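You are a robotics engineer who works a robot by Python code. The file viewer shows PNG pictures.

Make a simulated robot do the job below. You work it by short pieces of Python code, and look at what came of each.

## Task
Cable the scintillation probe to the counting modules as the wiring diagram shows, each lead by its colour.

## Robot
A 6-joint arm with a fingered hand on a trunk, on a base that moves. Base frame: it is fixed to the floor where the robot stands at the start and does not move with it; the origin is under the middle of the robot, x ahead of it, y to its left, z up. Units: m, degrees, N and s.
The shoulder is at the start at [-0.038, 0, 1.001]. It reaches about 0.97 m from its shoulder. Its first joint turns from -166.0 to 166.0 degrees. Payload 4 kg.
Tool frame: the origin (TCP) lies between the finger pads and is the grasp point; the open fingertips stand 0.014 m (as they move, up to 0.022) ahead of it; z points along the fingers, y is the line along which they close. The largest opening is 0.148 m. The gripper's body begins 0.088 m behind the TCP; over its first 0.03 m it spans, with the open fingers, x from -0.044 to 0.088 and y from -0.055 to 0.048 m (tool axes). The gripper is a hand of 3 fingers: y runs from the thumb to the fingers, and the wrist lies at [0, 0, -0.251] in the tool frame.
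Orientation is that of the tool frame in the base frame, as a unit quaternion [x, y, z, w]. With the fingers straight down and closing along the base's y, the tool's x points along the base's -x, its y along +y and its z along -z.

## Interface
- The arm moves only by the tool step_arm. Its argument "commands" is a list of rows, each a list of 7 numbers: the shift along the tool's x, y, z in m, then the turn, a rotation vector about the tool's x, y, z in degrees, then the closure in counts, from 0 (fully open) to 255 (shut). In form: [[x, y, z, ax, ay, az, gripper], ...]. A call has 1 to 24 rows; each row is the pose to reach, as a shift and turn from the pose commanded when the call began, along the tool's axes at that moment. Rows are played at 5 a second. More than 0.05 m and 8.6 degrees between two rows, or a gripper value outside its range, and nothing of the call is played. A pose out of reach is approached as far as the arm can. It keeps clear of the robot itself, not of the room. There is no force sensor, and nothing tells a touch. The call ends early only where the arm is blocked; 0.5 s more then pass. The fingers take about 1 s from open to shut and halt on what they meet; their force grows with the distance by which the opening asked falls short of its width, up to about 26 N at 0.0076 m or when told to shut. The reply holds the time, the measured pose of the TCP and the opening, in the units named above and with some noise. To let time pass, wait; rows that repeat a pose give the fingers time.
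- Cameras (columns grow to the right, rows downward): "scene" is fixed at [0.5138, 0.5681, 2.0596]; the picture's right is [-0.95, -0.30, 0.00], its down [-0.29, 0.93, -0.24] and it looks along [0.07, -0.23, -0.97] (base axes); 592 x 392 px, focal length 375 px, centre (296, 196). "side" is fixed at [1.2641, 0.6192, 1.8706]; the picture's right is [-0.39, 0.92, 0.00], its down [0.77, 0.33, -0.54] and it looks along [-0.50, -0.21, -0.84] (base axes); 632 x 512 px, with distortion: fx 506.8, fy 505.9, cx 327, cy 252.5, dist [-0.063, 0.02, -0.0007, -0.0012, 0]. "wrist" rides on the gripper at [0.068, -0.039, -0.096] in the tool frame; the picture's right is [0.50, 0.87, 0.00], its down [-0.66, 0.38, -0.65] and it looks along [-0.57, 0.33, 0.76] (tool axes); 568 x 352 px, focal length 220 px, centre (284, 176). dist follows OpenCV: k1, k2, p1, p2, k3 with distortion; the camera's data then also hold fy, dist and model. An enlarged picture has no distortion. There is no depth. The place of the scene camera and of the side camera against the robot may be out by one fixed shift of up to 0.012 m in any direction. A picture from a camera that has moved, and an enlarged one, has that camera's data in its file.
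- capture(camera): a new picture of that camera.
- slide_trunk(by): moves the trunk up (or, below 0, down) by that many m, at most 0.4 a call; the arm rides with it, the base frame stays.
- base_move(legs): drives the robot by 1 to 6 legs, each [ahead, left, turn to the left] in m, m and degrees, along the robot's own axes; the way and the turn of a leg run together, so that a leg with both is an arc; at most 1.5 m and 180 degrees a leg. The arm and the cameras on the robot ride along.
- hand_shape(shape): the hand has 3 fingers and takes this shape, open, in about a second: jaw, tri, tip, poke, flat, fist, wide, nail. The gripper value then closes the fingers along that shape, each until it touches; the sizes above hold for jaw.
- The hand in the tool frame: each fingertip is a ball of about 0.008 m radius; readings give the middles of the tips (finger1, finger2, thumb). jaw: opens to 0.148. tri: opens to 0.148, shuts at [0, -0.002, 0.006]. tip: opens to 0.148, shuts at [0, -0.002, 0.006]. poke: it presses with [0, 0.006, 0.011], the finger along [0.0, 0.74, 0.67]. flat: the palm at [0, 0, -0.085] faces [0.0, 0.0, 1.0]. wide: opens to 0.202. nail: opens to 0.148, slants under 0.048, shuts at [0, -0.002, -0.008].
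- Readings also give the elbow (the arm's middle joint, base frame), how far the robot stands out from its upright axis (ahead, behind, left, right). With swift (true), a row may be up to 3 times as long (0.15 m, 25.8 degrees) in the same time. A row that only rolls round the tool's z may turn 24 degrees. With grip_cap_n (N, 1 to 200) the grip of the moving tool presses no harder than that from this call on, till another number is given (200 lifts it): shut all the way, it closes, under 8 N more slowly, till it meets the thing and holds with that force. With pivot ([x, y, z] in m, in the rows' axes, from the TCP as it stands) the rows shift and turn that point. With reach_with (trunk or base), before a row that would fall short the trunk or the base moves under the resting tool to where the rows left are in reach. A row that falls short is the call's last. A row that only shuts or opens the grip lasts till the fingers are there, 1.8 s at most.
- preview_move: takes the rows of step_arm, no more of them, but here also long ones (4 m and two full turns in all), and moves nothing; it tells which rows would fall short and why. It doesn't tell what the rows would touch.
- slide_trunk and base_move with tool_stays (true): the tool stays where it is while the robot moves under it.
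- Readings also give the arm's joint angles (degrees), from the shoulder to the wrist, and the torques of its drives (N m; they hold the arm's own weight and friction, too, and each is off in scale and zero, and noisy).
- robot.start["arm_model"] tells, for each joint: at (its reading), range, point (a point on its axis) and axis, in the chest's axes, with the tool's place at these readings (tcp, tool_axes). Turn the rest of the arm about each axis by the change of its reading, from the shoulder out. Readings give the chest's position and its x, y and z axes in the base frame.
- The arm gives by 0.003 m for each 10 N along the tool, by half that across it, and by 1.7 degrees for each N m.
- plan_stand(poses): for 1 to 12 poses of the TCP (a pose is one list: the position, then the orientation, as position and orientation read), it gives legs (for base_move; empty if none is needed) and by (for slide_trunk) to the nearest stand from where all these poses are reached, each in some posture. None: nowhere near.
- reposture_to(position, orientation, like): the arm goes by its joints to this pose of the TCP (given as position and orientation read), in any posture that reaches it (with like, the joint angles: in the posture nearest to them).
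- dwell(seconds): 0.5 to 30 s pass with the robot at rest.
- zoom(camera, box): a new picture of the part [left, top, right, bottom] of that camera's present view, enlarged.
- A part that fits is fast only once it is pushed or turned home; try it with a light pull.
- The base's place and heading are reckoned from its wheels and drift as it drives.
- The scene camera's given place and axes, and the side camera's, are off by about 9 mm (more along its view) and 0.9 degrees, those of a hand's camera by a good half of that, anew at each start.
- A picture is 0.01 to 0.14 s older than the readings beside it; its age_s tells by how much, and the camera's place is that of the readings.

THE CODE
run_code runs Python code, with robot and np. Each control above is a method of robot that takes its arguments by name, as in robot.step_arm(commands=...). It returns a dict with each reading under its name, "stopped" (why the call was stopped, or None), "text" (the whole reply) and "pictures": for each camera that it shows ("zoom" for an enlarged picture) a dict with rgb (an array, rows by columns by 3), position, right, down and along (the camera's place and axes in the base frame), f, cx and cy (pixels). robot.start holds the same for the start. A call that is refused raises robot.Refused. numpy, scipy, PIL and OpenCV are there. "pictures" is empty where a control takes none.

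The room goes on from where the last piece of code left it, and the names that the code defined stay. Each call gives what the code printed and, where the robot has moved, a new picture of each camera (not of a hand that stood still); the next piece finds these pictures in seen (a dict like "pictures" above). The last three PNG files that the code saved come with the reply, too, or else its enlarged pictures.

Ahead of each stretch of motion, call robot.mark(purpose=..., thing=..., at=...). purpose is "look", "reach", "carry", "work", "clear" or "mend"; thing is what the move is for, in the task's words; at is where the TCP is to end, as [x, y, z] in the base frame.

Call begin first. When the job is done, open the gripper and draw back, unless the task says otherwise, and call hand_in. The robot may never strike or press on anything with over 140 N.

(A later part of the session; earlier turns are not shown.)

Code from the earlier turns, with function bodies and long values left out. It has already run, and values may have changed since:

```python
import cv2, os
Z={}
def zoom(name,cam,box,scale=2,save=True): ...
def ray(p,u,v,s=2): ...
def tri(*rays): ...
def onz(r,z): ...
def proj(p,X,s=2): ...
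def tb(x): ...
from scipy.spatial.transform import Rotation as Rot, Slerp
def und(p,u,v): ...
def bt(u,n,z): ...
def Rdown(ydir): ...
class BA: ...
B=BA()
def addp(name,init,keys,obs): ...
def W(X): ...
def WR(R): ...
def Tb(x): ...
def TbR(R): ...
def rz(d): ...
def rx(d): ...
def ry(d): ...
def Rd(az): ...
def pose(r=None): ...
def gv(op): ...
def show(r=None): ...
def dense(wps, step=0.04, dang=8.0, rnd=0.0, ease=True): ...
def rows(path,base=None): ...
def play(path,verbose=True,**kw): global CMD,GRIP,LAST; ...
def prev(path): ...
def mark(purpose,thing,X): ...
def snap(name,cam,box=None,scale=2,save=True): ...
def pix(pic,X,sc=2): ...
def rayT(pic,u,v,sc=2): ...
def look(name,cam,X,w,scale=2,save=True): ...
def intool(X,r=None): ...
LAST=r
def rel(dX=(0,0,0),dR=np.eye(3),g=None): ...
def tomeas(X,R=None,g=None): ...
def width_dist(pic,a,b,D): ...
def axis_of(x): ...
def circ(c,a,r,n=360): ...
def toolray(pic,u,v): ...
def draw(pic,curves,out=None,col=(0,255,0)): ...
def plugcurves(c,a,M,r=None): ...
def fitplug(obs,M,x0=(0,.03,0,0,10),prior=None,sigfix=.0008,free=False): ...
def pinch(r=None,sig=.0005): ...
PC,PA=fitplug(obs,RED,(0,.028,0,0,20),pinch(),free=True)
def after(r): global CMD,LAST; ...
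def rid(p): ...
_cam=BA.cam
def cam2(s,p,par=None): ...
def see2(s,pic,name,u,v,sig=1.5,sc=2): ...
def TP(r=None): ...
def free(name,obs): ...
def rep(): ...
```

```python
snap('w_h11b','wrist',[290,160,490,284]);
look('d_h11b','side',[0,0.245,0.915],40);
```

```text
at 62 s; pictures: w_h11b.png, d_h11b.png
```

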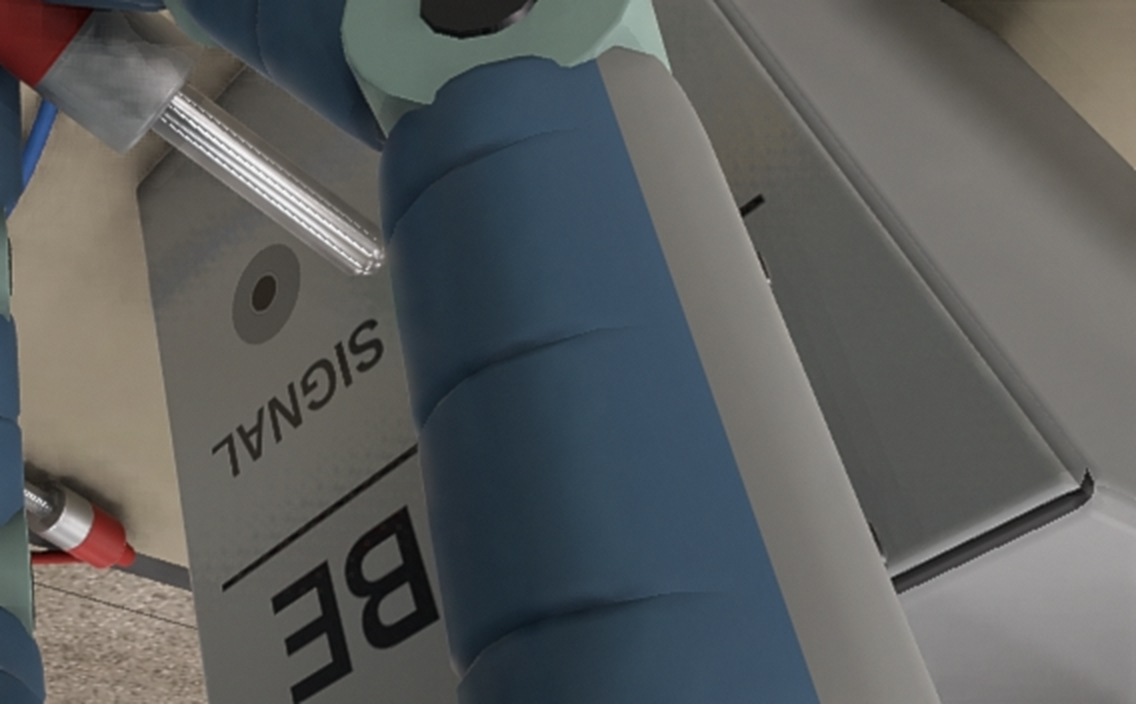

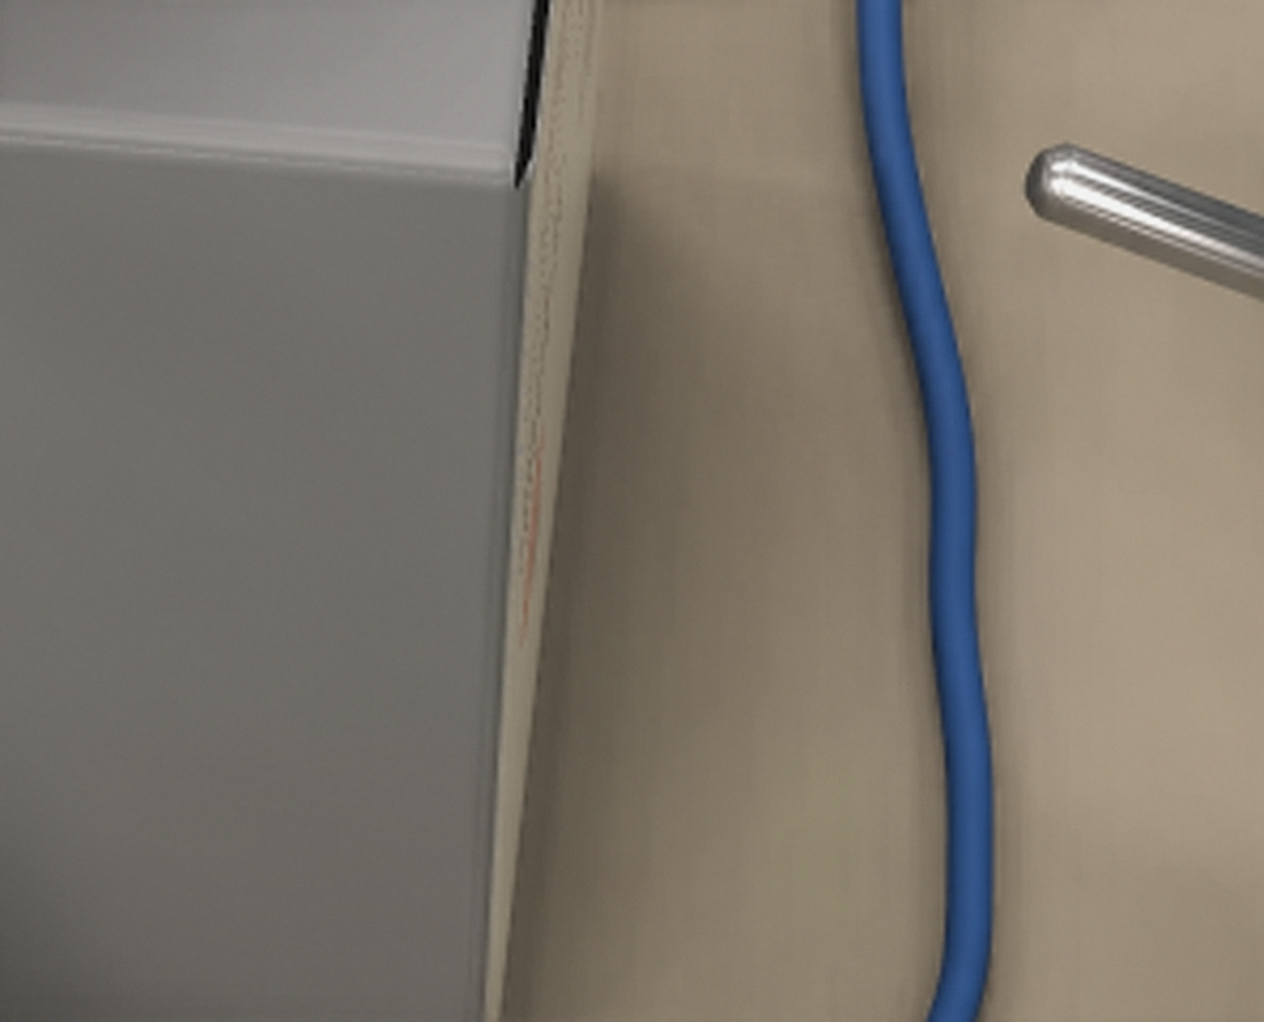

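```python
B.add('pnf',.235,.002)
for k in ['bias','signal']: B.pts[k][1]=('pnf',0.)
addp('signal',0,0,[('w_h11b',264.5,293,1.5),('s_probe2',476,712,2),('s_A3',277,423,2)])
addp('bias',0,0,[('d_h11b',532,553,6),('s_probe2',316,709,2)])
addp('probe top ff',0,0,[('w_h11b',1092,490,8)]);addp('probe bot ff',0,0,[('w_h11',549,388,3),('d_h11',405,896,4)]);addp('probe bot fn',0,0,[('w_h11b',136,186,4)])
addp('probe bot bf',0,0,[('w_h11',820,549,5)]);addp('green tip',0,0,[('w_h11',105,620,2),('s_A3',393,617,2)]);addp('blue tip',0,0,[('d_h11',610,70,3),('s_A3',518,498,2)])
addp('sign bot near',0,0,[('w_h11',744,176,4)])
free('h11a',[('w_h11',343,446,2),('d_h11',941,571,2)]);free('h11b',[('w_h11',96,504,2),('d_h11',1114,459,2)]);free('h11c',[('w_h11',516,529,2),('d_h11',905,512,2)])
free('h11tip',[('w_h11b',363,252,2),('d_h11b',1066,182,3)])
B.solve(2.5); rep(); print(B.X('bias'),B.X('signal'),TP()[0])
for k in ['h11a','h11b','h11c','h11tip']: print(k,intool(B.X(k))*1000)
print('earlier fit of the tip ball',(PC+PA*(.030-.0028))*1000)
```

```text
d_h2 fix px [ 0.5 12.2] mm [0.1 2.7]
cost 61.7 n 308
scene [-11.0562   4.0889   5.1326] [-0.4038  0.024  -0.2448]
side [-1.8028 -2.9941 -2.1403] [0.4147 0.6374 0.1573]
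wrist [ 2.0579  5.1376 -3.2247] [ 0.1535 -0.4521  0.5564]
{'ox0': (0.6053, 0.0011), 'oy0': (0.1404, 0.0009), 'ot0': (0.2843, 0.0029), 'zt': (0.8609, 0.0011), 'pu1': (0.035, 0.0008), 'pn1': (0.2346, 0.0006), 'pz': (0.9981, 0.001), 'pu0': (-0.0826, 0.0008), 'bu1': (0.4165, 0.0012), 'bz': (0.9993, 0.0011), 'bu0': (-0.0389, 0.0007), 'su1': (0.5151, 0.0015), 'sn': (0.0892, 0.001), 'sz': (1.1238, 0.002), 'su0': (0.0969, 0.001), 'sz0': (0.8655, 0.0022), 'zs': (0.914, 0.0012), 'pn0': (0.1072, 0.0005), 'bn0': (-0.1471, 0.0007), 'zp': (0.9142, 0.0012), 'zB': (0.8686, 0.0009), 'ox1': (0.6181, 0.0015), 'oy1': (0.1496, 0.0014), 'ot1': (0.3008, 0.0051), 'zdom': (0.8673, 0.001), 'pnf': (0.2355, 0.0006)}
[0.0032 0.2355 0.9142] [-0.0507  0.2355  0.9142] [0.0023 0.3268 0.9534]
h11a [ 30.4755   5.7706 -10.3457]
h11b [  5.8601 -21.3662 -13.1676]
h11c [ 43.4202  13.7925 -40.5285]
h11tip [  0.3809  51.0057 -11.4941]
earlier fit of the tip ball [ -0.7022  49.8837 -10.0203]
at 62 s; pictures: none, as the robot has not moved
```

```python
BALL=np.array([0.0002,0.0508,-0.0112])
H=B.X('bias'); Rg=Rd(-90)
tgt=H+[0,0.0028+0.006,0]-Rg@BALL; print(tgt)
play(dense([tomeas(tgt+[0,0.012,0.012],Rg),tomeas(tgt,Rg)],step=0.02,rnd=1))
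snap('w_h12','wrist',[260,130,420,229]);
look('d_h12','side',[0,0.255,0.915],60);
p,R=TP(); print('ball-hole',(p+R@BALL-H)*1000, pix('w_h12',H),pix('d_h12',H),pix('d_h12',p+R@BALL))
```

```text
[0.003  0.2951 0.903 ]
t 63.0 stopped None TCP [0.0035 0.2929 0.9047] z [ 0.002  -0.0003 -1.    ] yaz -89.9 w 0.0118
  cmd-meas mm [ 0.0268  0.7997 -0.1036] deg [ 0.1178  0.0505 -0.2395]
  tips [[0.0126, 0.0038, 0.0053], [-0.0109, 0.0023, 0.0045], [0.0001, -0.0078, 0.003]] q [32.6, 10.0, 0.0, 108.9, 7.8, 51.9, -36.0] tau [1.18, -17.7, -0.27, -4.87, 0.31, -0.07, 0.03]
ball-hole [0.5544 6.64   1.6804] [730.0442 557.7557] [451.8734 525.2618] [509.8069 525.2165]
at 63 s; pictures: scene, wrist, side, w_h12.png, d_h12.png
```

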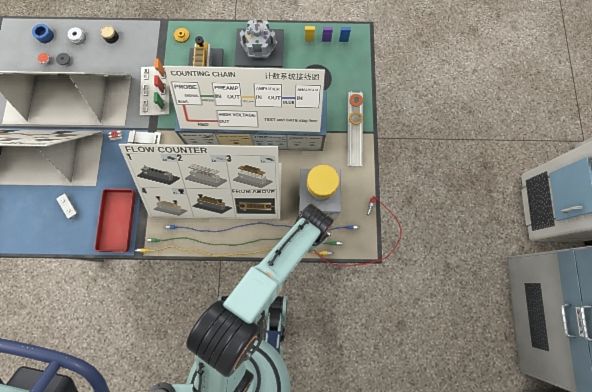

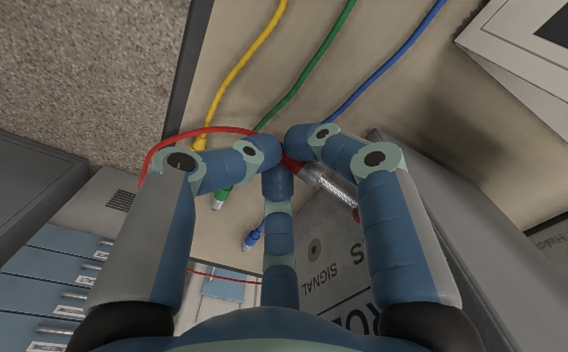

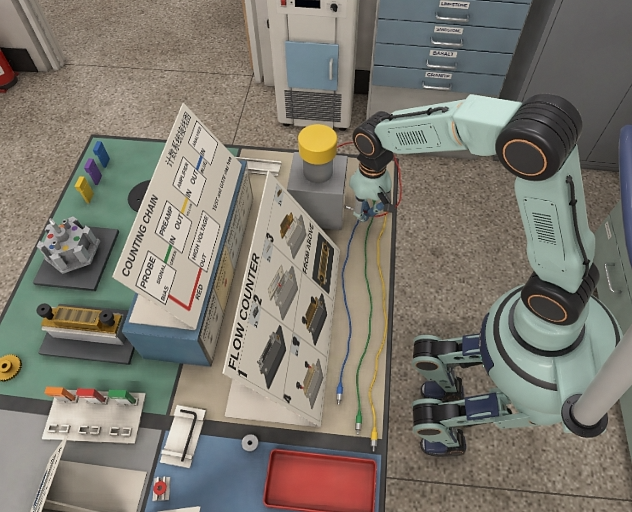

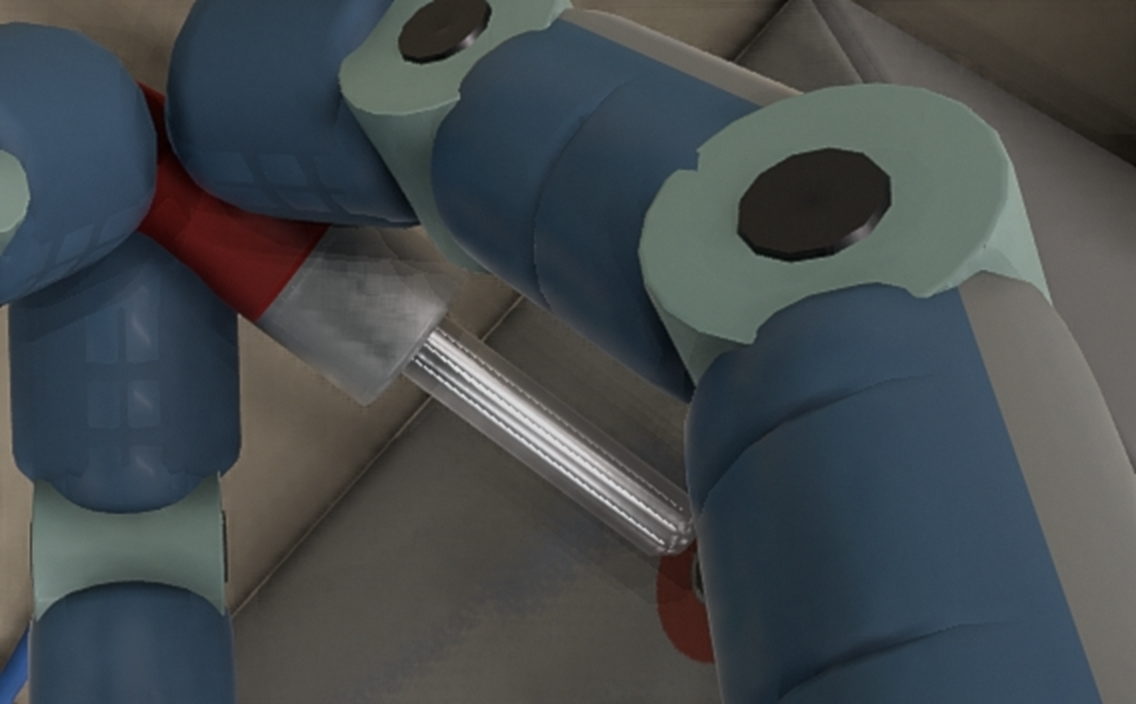

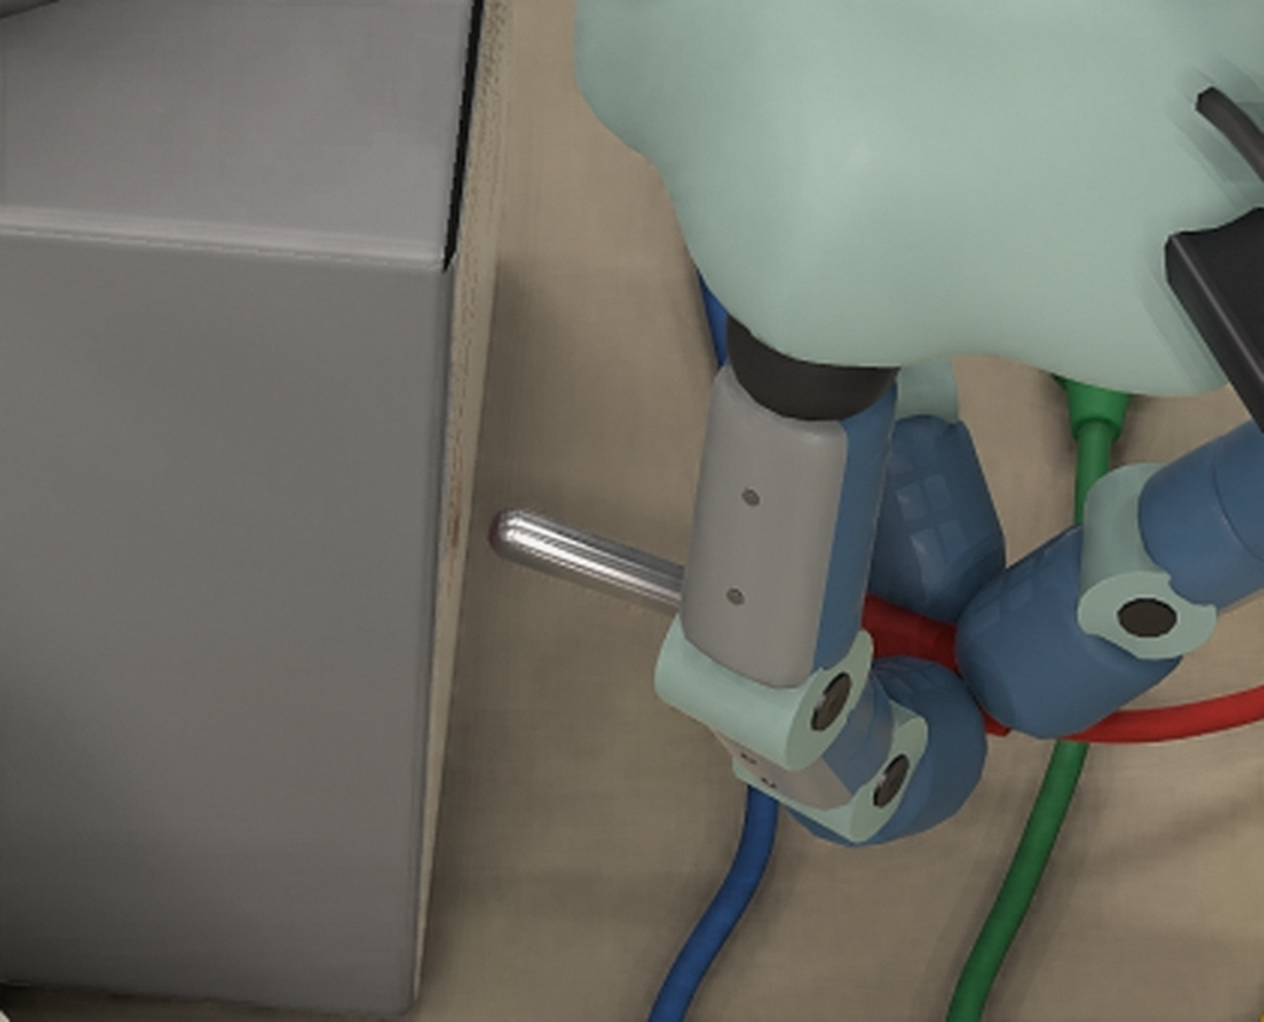

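```python
snap('w_h12b','wrist',[270,190,400,271]);
addp('bias',0,0,[('w_h12',722,563,6)]);addp('probe bot ff',0,0,[('d_h12',416,1012,5)])
free('h12tip',[('w_h12',668,523,3),('d_h12',515,533,2)]);free('h12a',[('w_h12',444,29,3),('d_h12',890,779,3)]);free('h12c',[('w_h12',814,204,3),('d_h12',830,702,3)])
```

```text
at 63 s; pictures: w_h12b.png
```

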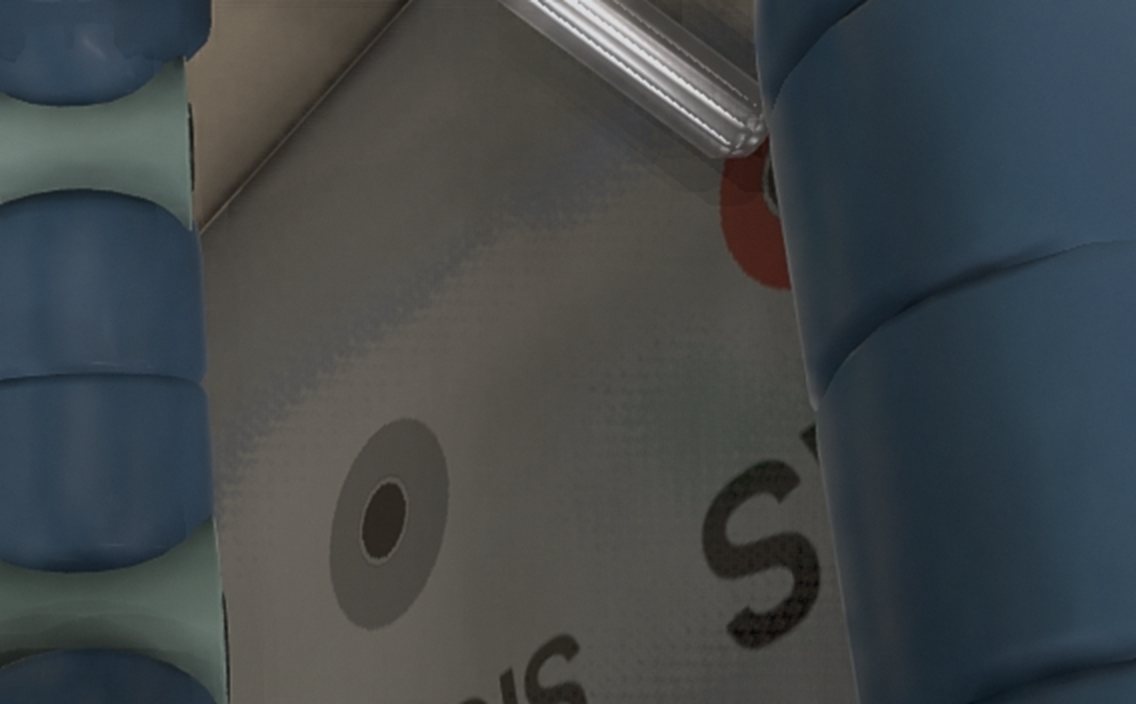

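```python
addp('signal',0,0,[('w_h12b',384,520,1.5)])
B.solve(2.5); H=B.X('bias'); print(H,B.X('signal'),TP()[0]); print(intool(B.X('h12tip'))*1000,(B.X('h12tip')-H)*1000)
NN=np.array([0,1.,0])
draw('w_h12b',[circ(B.X(k),NN,r,48) for k in ['bias','signal'] for r in (.0035,.009)])
```

```text
d_h2 fix px [ 0.6 12.4] mm [0.1 2.8]
cost 65.7 n 326
scene [-10.5853   4.4949   5.2433] [-0.3854  0.0039 -0.2477]
side [-1.6156 -2.967  -1.9978] [0.4166 0.6278 0.1601]
wrist [ 2.0261  5.1017 -3.2328] [ 0.1453 -0.445   0.5531]
[0.0031 0.2355 0.9146] [-0.0507  0.2355  0.9146] [0.0035 0.2927 0.9047]
[ 0.0372 49.9531 -9.3392] [ 0.4307  7.1896 -0.4985]
at 63 s; pictures: w_h12b_o.png
```

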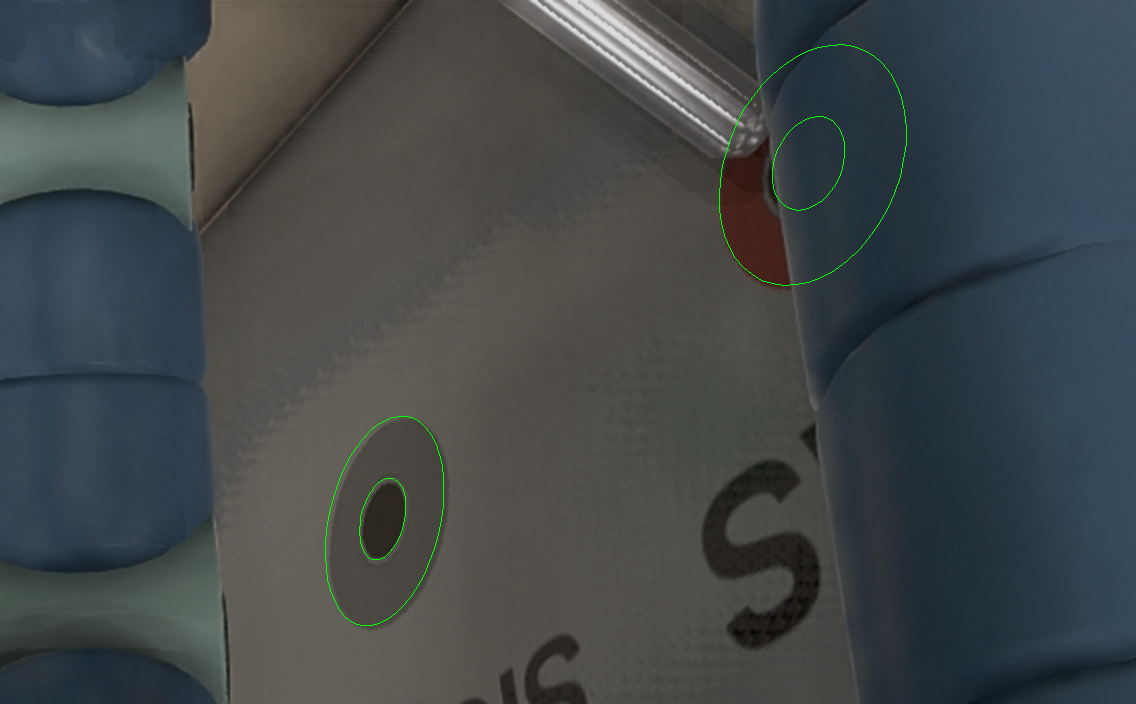

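```python
mark('work','red lead into PROBE BIAS',[0.003,0.262,0.922])
play(dense([rel((-0.0004,-0.011,0.0005))],step=0.004,ease=False))
snap('w_h13','wrist',[260,130,420,229]);
look('d_h13','side',[0,0.255,0.915],60);
```

```text
t 64.1 stopped None TCP [0.0021 0.2823 0.9058] z [ 0.002  -0.0003 -1.    ] yaz -89.9 w 0.011
  cmd-meas mm [ 1.0975  0.2347 -0.7036] deg [ 0.1179  0.0504 -0.2395]
  tips [[0.0124, 0.0031, 0.0054], [-0.0109, 0.0023, 0.0045], [0.0, -0.0088, 0.0031]] q [32.1, 11.1, 0.0, 107.0, 7.6, 52.7, -35.3] tau [0.06, -17.59, -0.3, -5.79, 0.35, -0.32, 0.14]
at 64 s; pictures: scene, wrist, side, w_h13.png, d_h13.png
```

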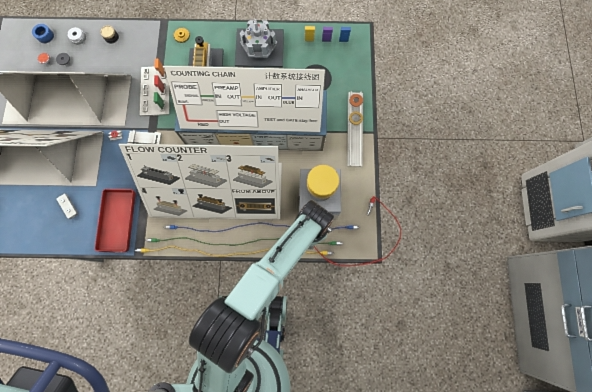

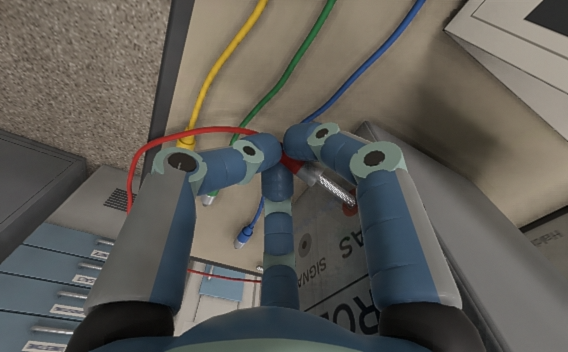

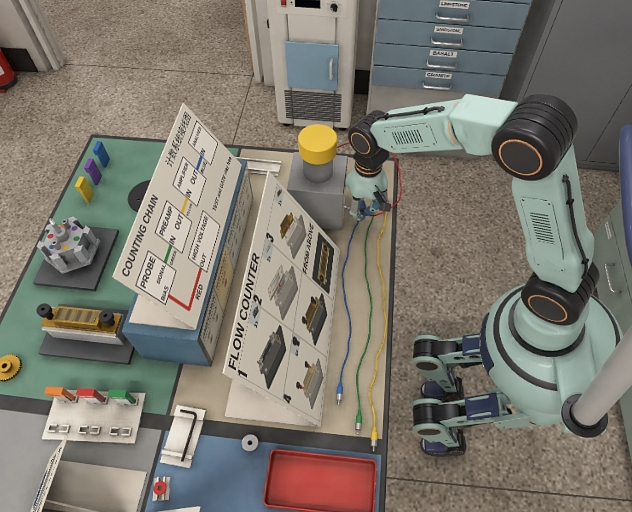

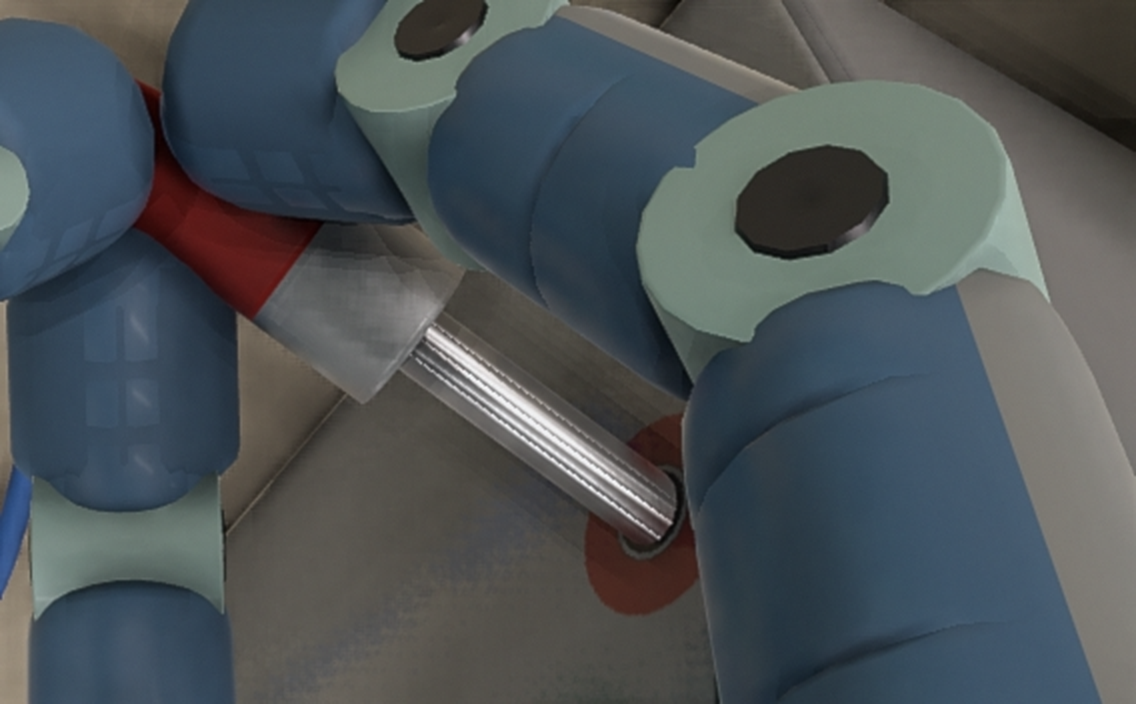

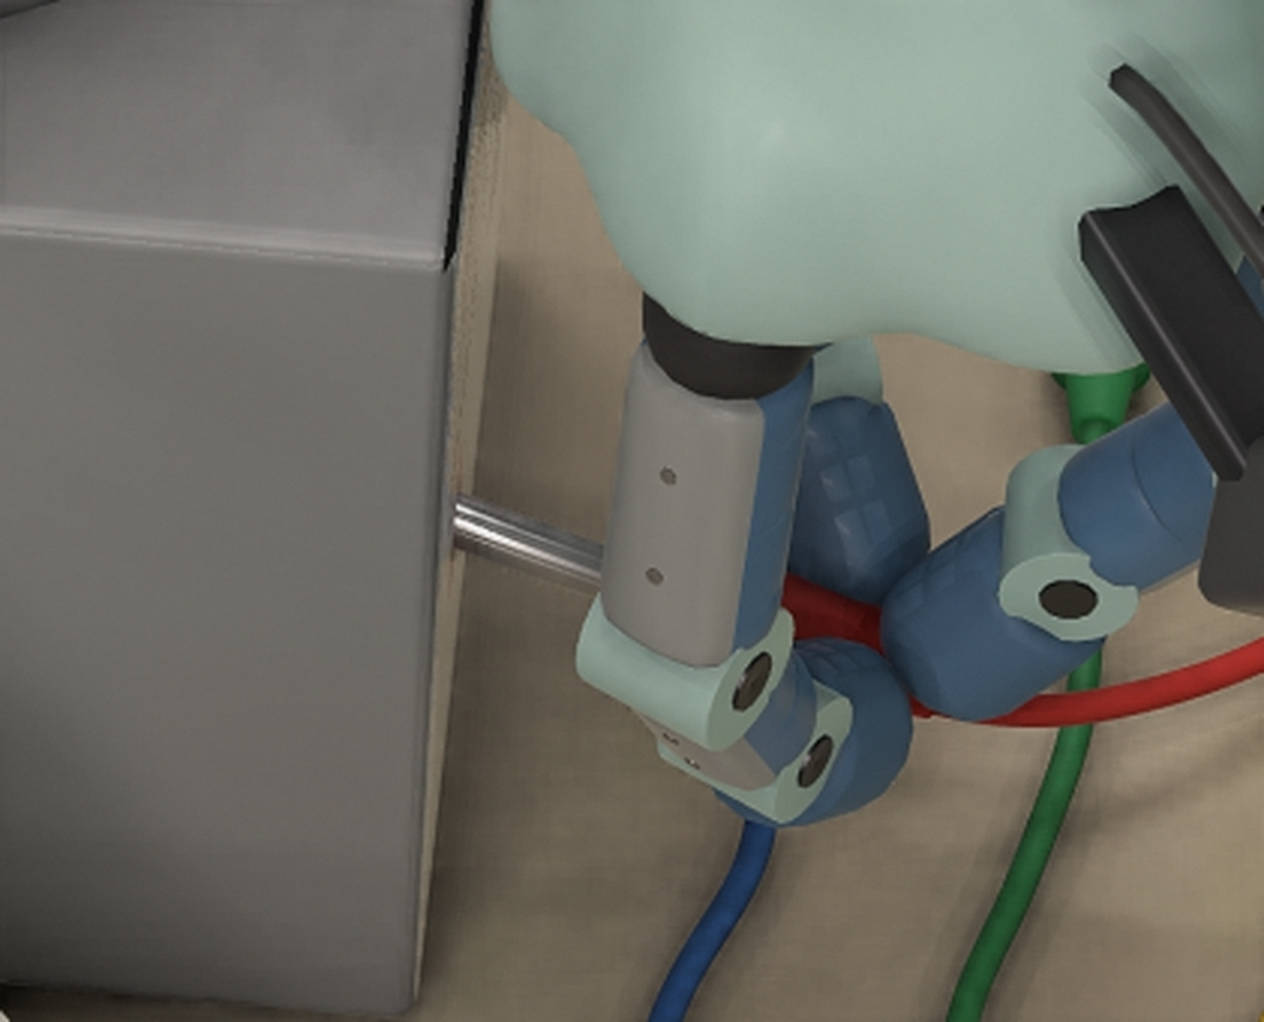

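```python
play(dense([rel((0.0003,-0.001,0.011))],step=0.003,ease=False))
snap('w_h14','wrist',[230,110,400,215]);
look('d_h14','side',[0,0.255,0.915],60);
```

```text
t 65.3 stopped None TCP [0.0019 0.2827 0.9165] z [ 0.002  -0.0003 -1.    ] yaz -89.9 w 0.0117
  cmd-meas mm [ 1.5947 -1.1409 -0.4036] deg [ 0.1179  0.0504 -0.2395]
  tips [[0.0107, 0.0018, 0.0044], [-0.0109, 0.0017, 0.004], [0.0, -0.0071, 0.0039]] q [32.2, 10.2, 0.0, 106.2, 7.4, 54.4, -35.1] tau [-0.2, -17.98, -0.34, -6.24, 0.6, -0.28, 0.09]
at 65 s; pictures: scene, wrist, side, w_h14.png, d_h14.png
```

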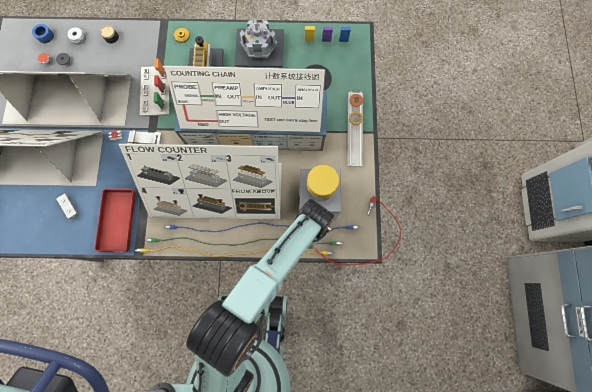

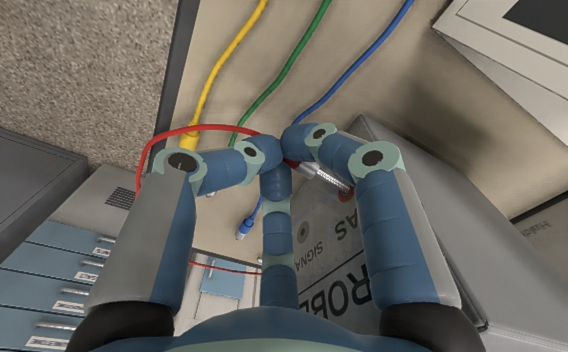

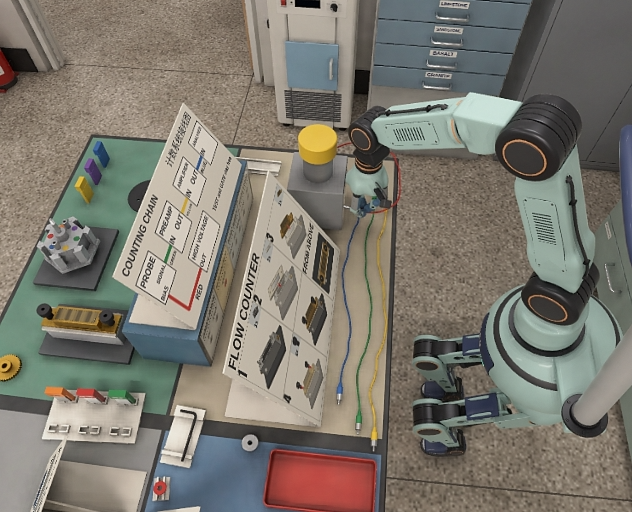

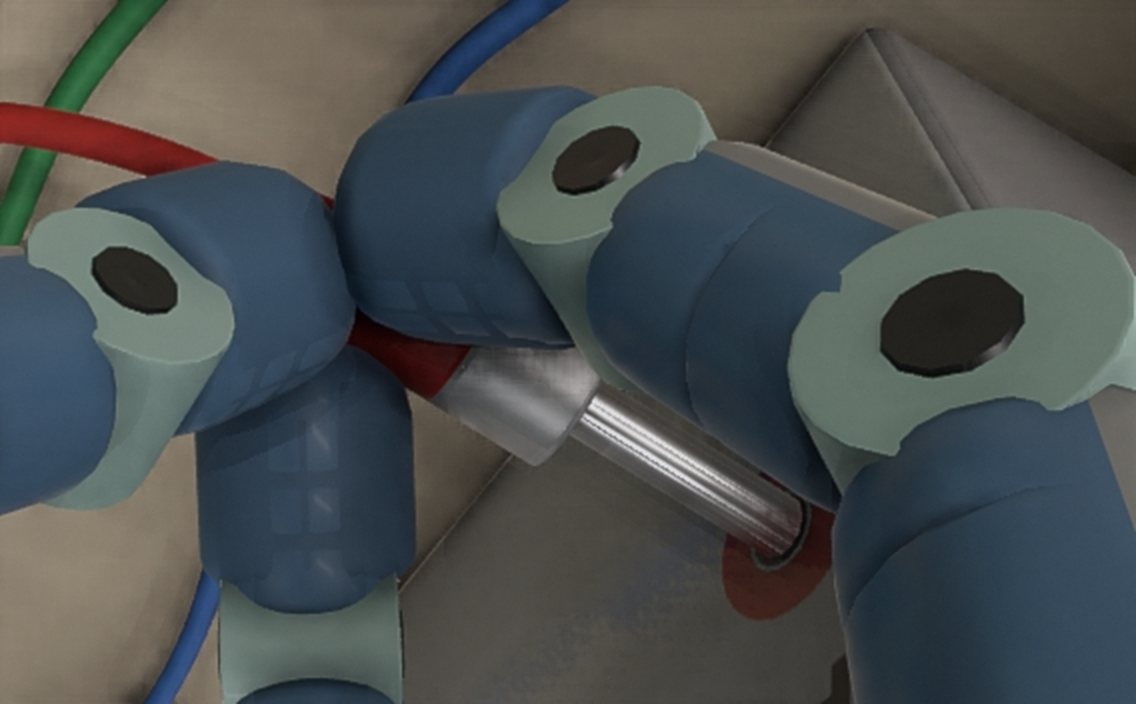

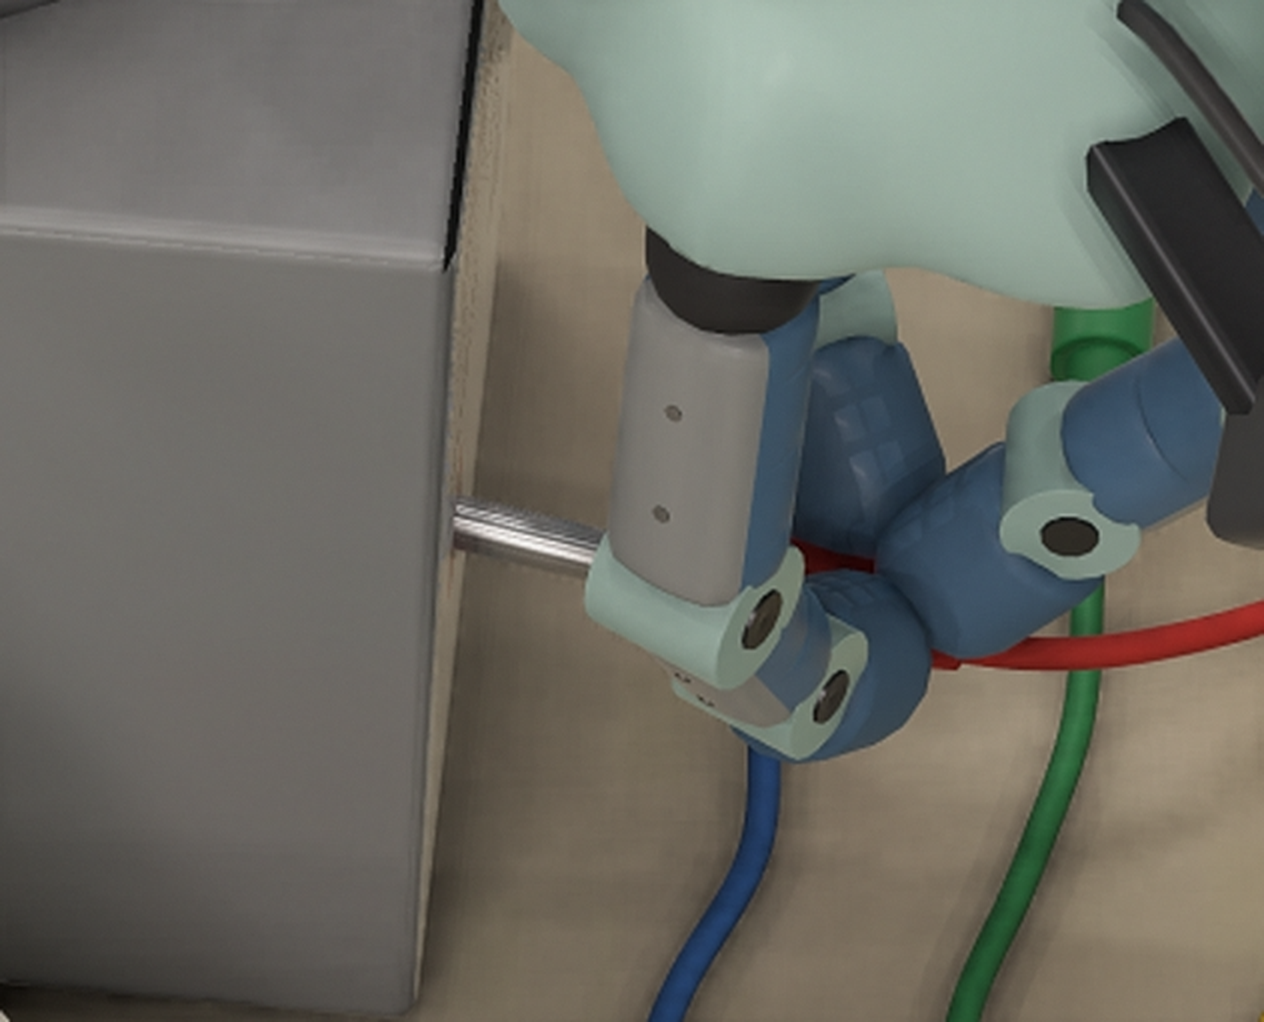

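```python
play(dense([rel((0.0003,-0.006,0.0))],step=0.003,ease=False))
snap('w_h15','wrist',[230,110,400,215]);
look('d_h15','side',[0,0.255,0.915],60);
```

```text
t 66.3 stopped None TCP [0.0035 0.2769 0.9155] z [ 0.0003  0.002  -1.    ] yaz -89.7 w 0.0117
  cmd-meas mm [ 0.231  -1.3857  0.5964] deg [-0.0127 -0.0452 -0.4835]
  tips [[0.0109, 0.0013, 0.0041], [-0.0109, 0.0017, 0.004], [0.0, -0.0071, 0.0039]] q [31.8, 10.9, 0.0, 105.1, 7.2, 54.8, -34.6] tau [-0.26, -17.52, -0.2, -6.04, 0.76, -0.54, 0.04]
at 66 s; pictures: scene, wrist, side, w_h15.png, d_h15.png
```

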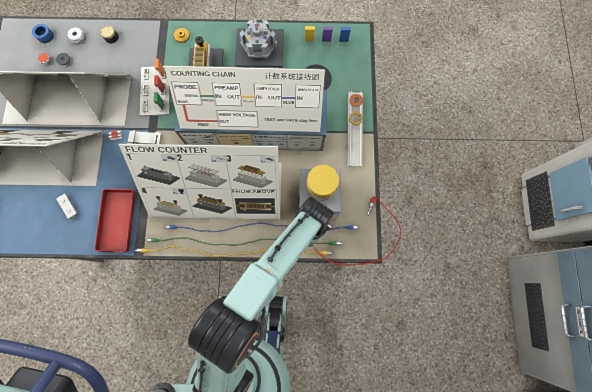

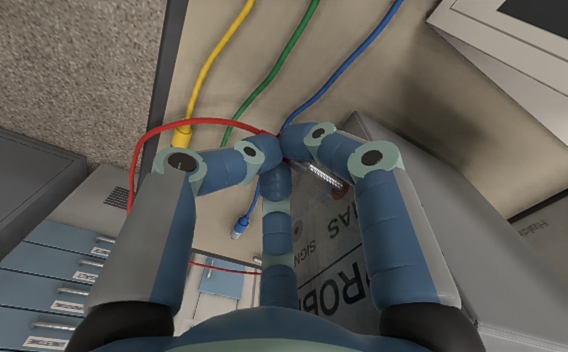

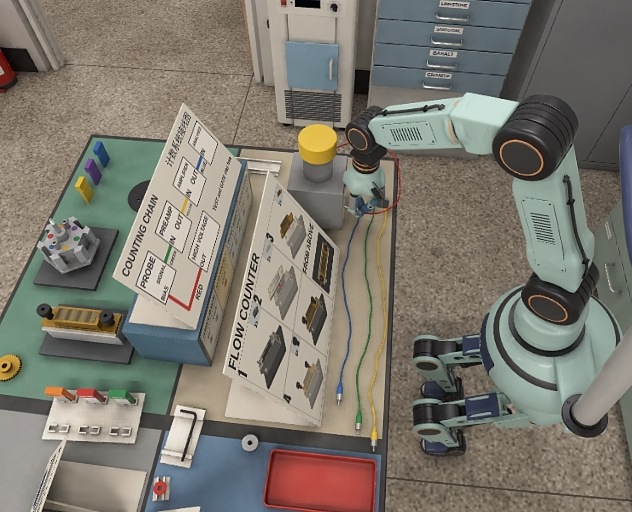

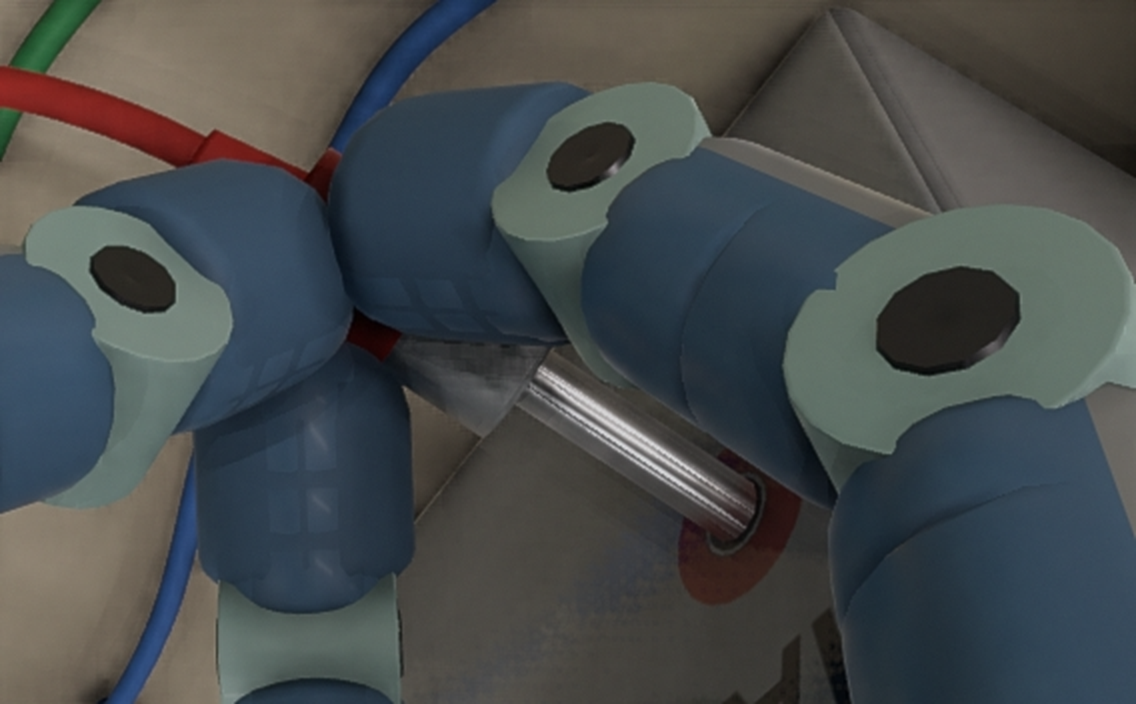

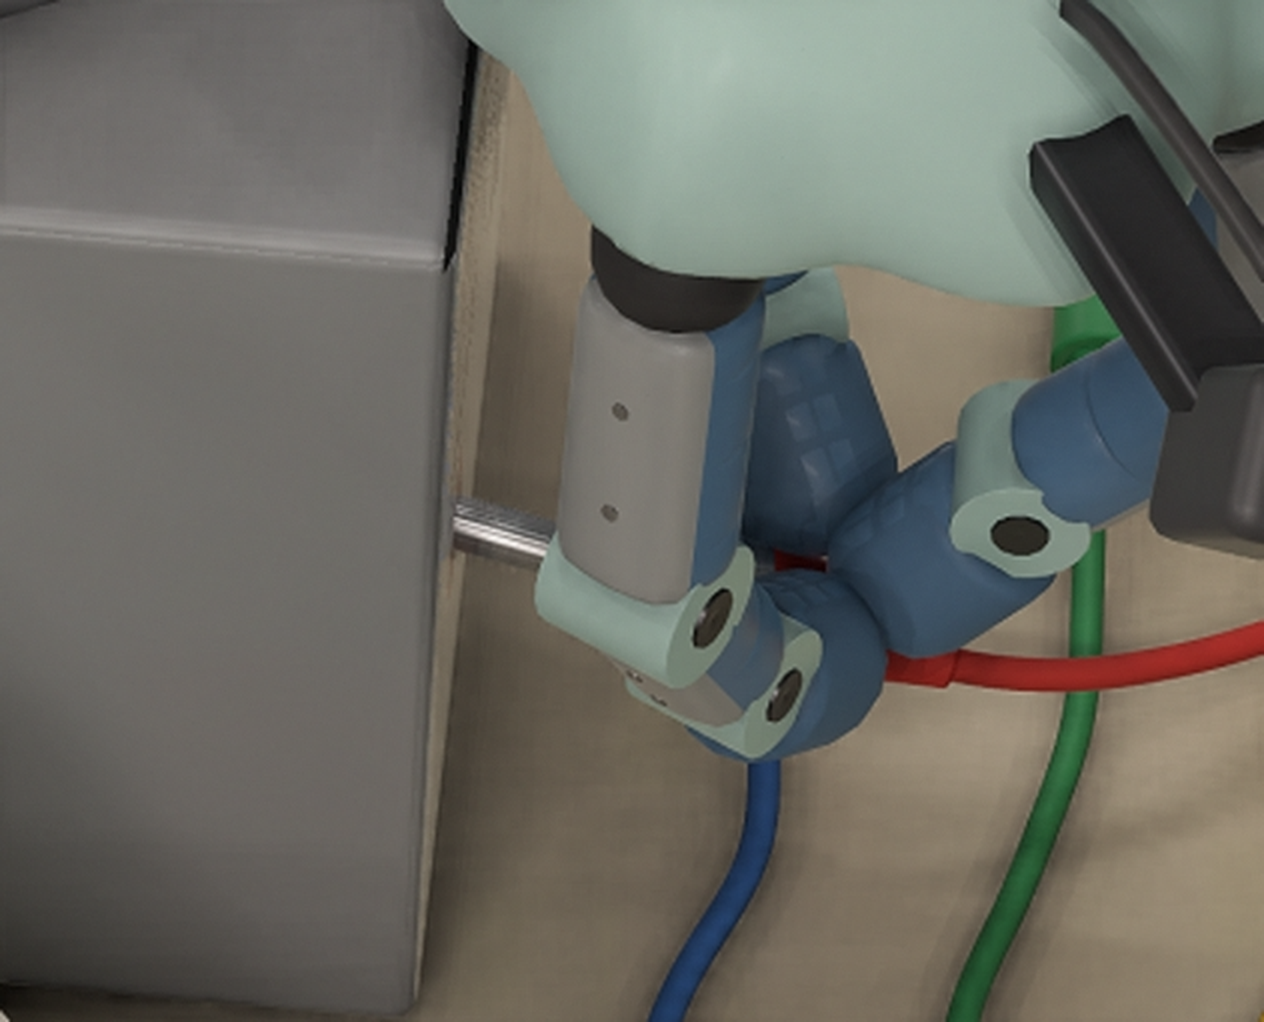

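```python
mark('mend','red lead into PROBE BIAS',[0.0035,0.283,0.93])
play([rel((0,0,0.002),g=gv(0.008)),rel((0,0,0.006),g=gv(0.012)),rel((0,0.002,0.012),g=gv(0.022)),rel((0,0.005,0.016),g=gv(0.034))])
snap('w_h16','wrist',[200,90,400,214]);
look('d_h16','side',[0,0.265,0.915],70);
```

```text
t 67.7 stopped None TCP [0.0035 0.2812 0.9321] z [ 0.  0. -1.] yaz -89.9 w 0.0334
  cmd-meas mm [ 0.2529 -0.6868 -0.0036] deg [ 0.1005 -0.0628 -0.2569]
  tips [[0.021, 0.0126, 0.0061], [-0.021, 0.0121, 0.0056], [-0.0004, -0.0241, 0.0056]] q [32.4, 9.2, 0.0, 104.7, 7.3, 56.8, -34.9] tau [0.66, -16.88, -0.3, -5.16, 0.08, 0.08, 0.09]
at 69 s; pictures: scene, wrist, side, w_h16.png, d_h16.png
```

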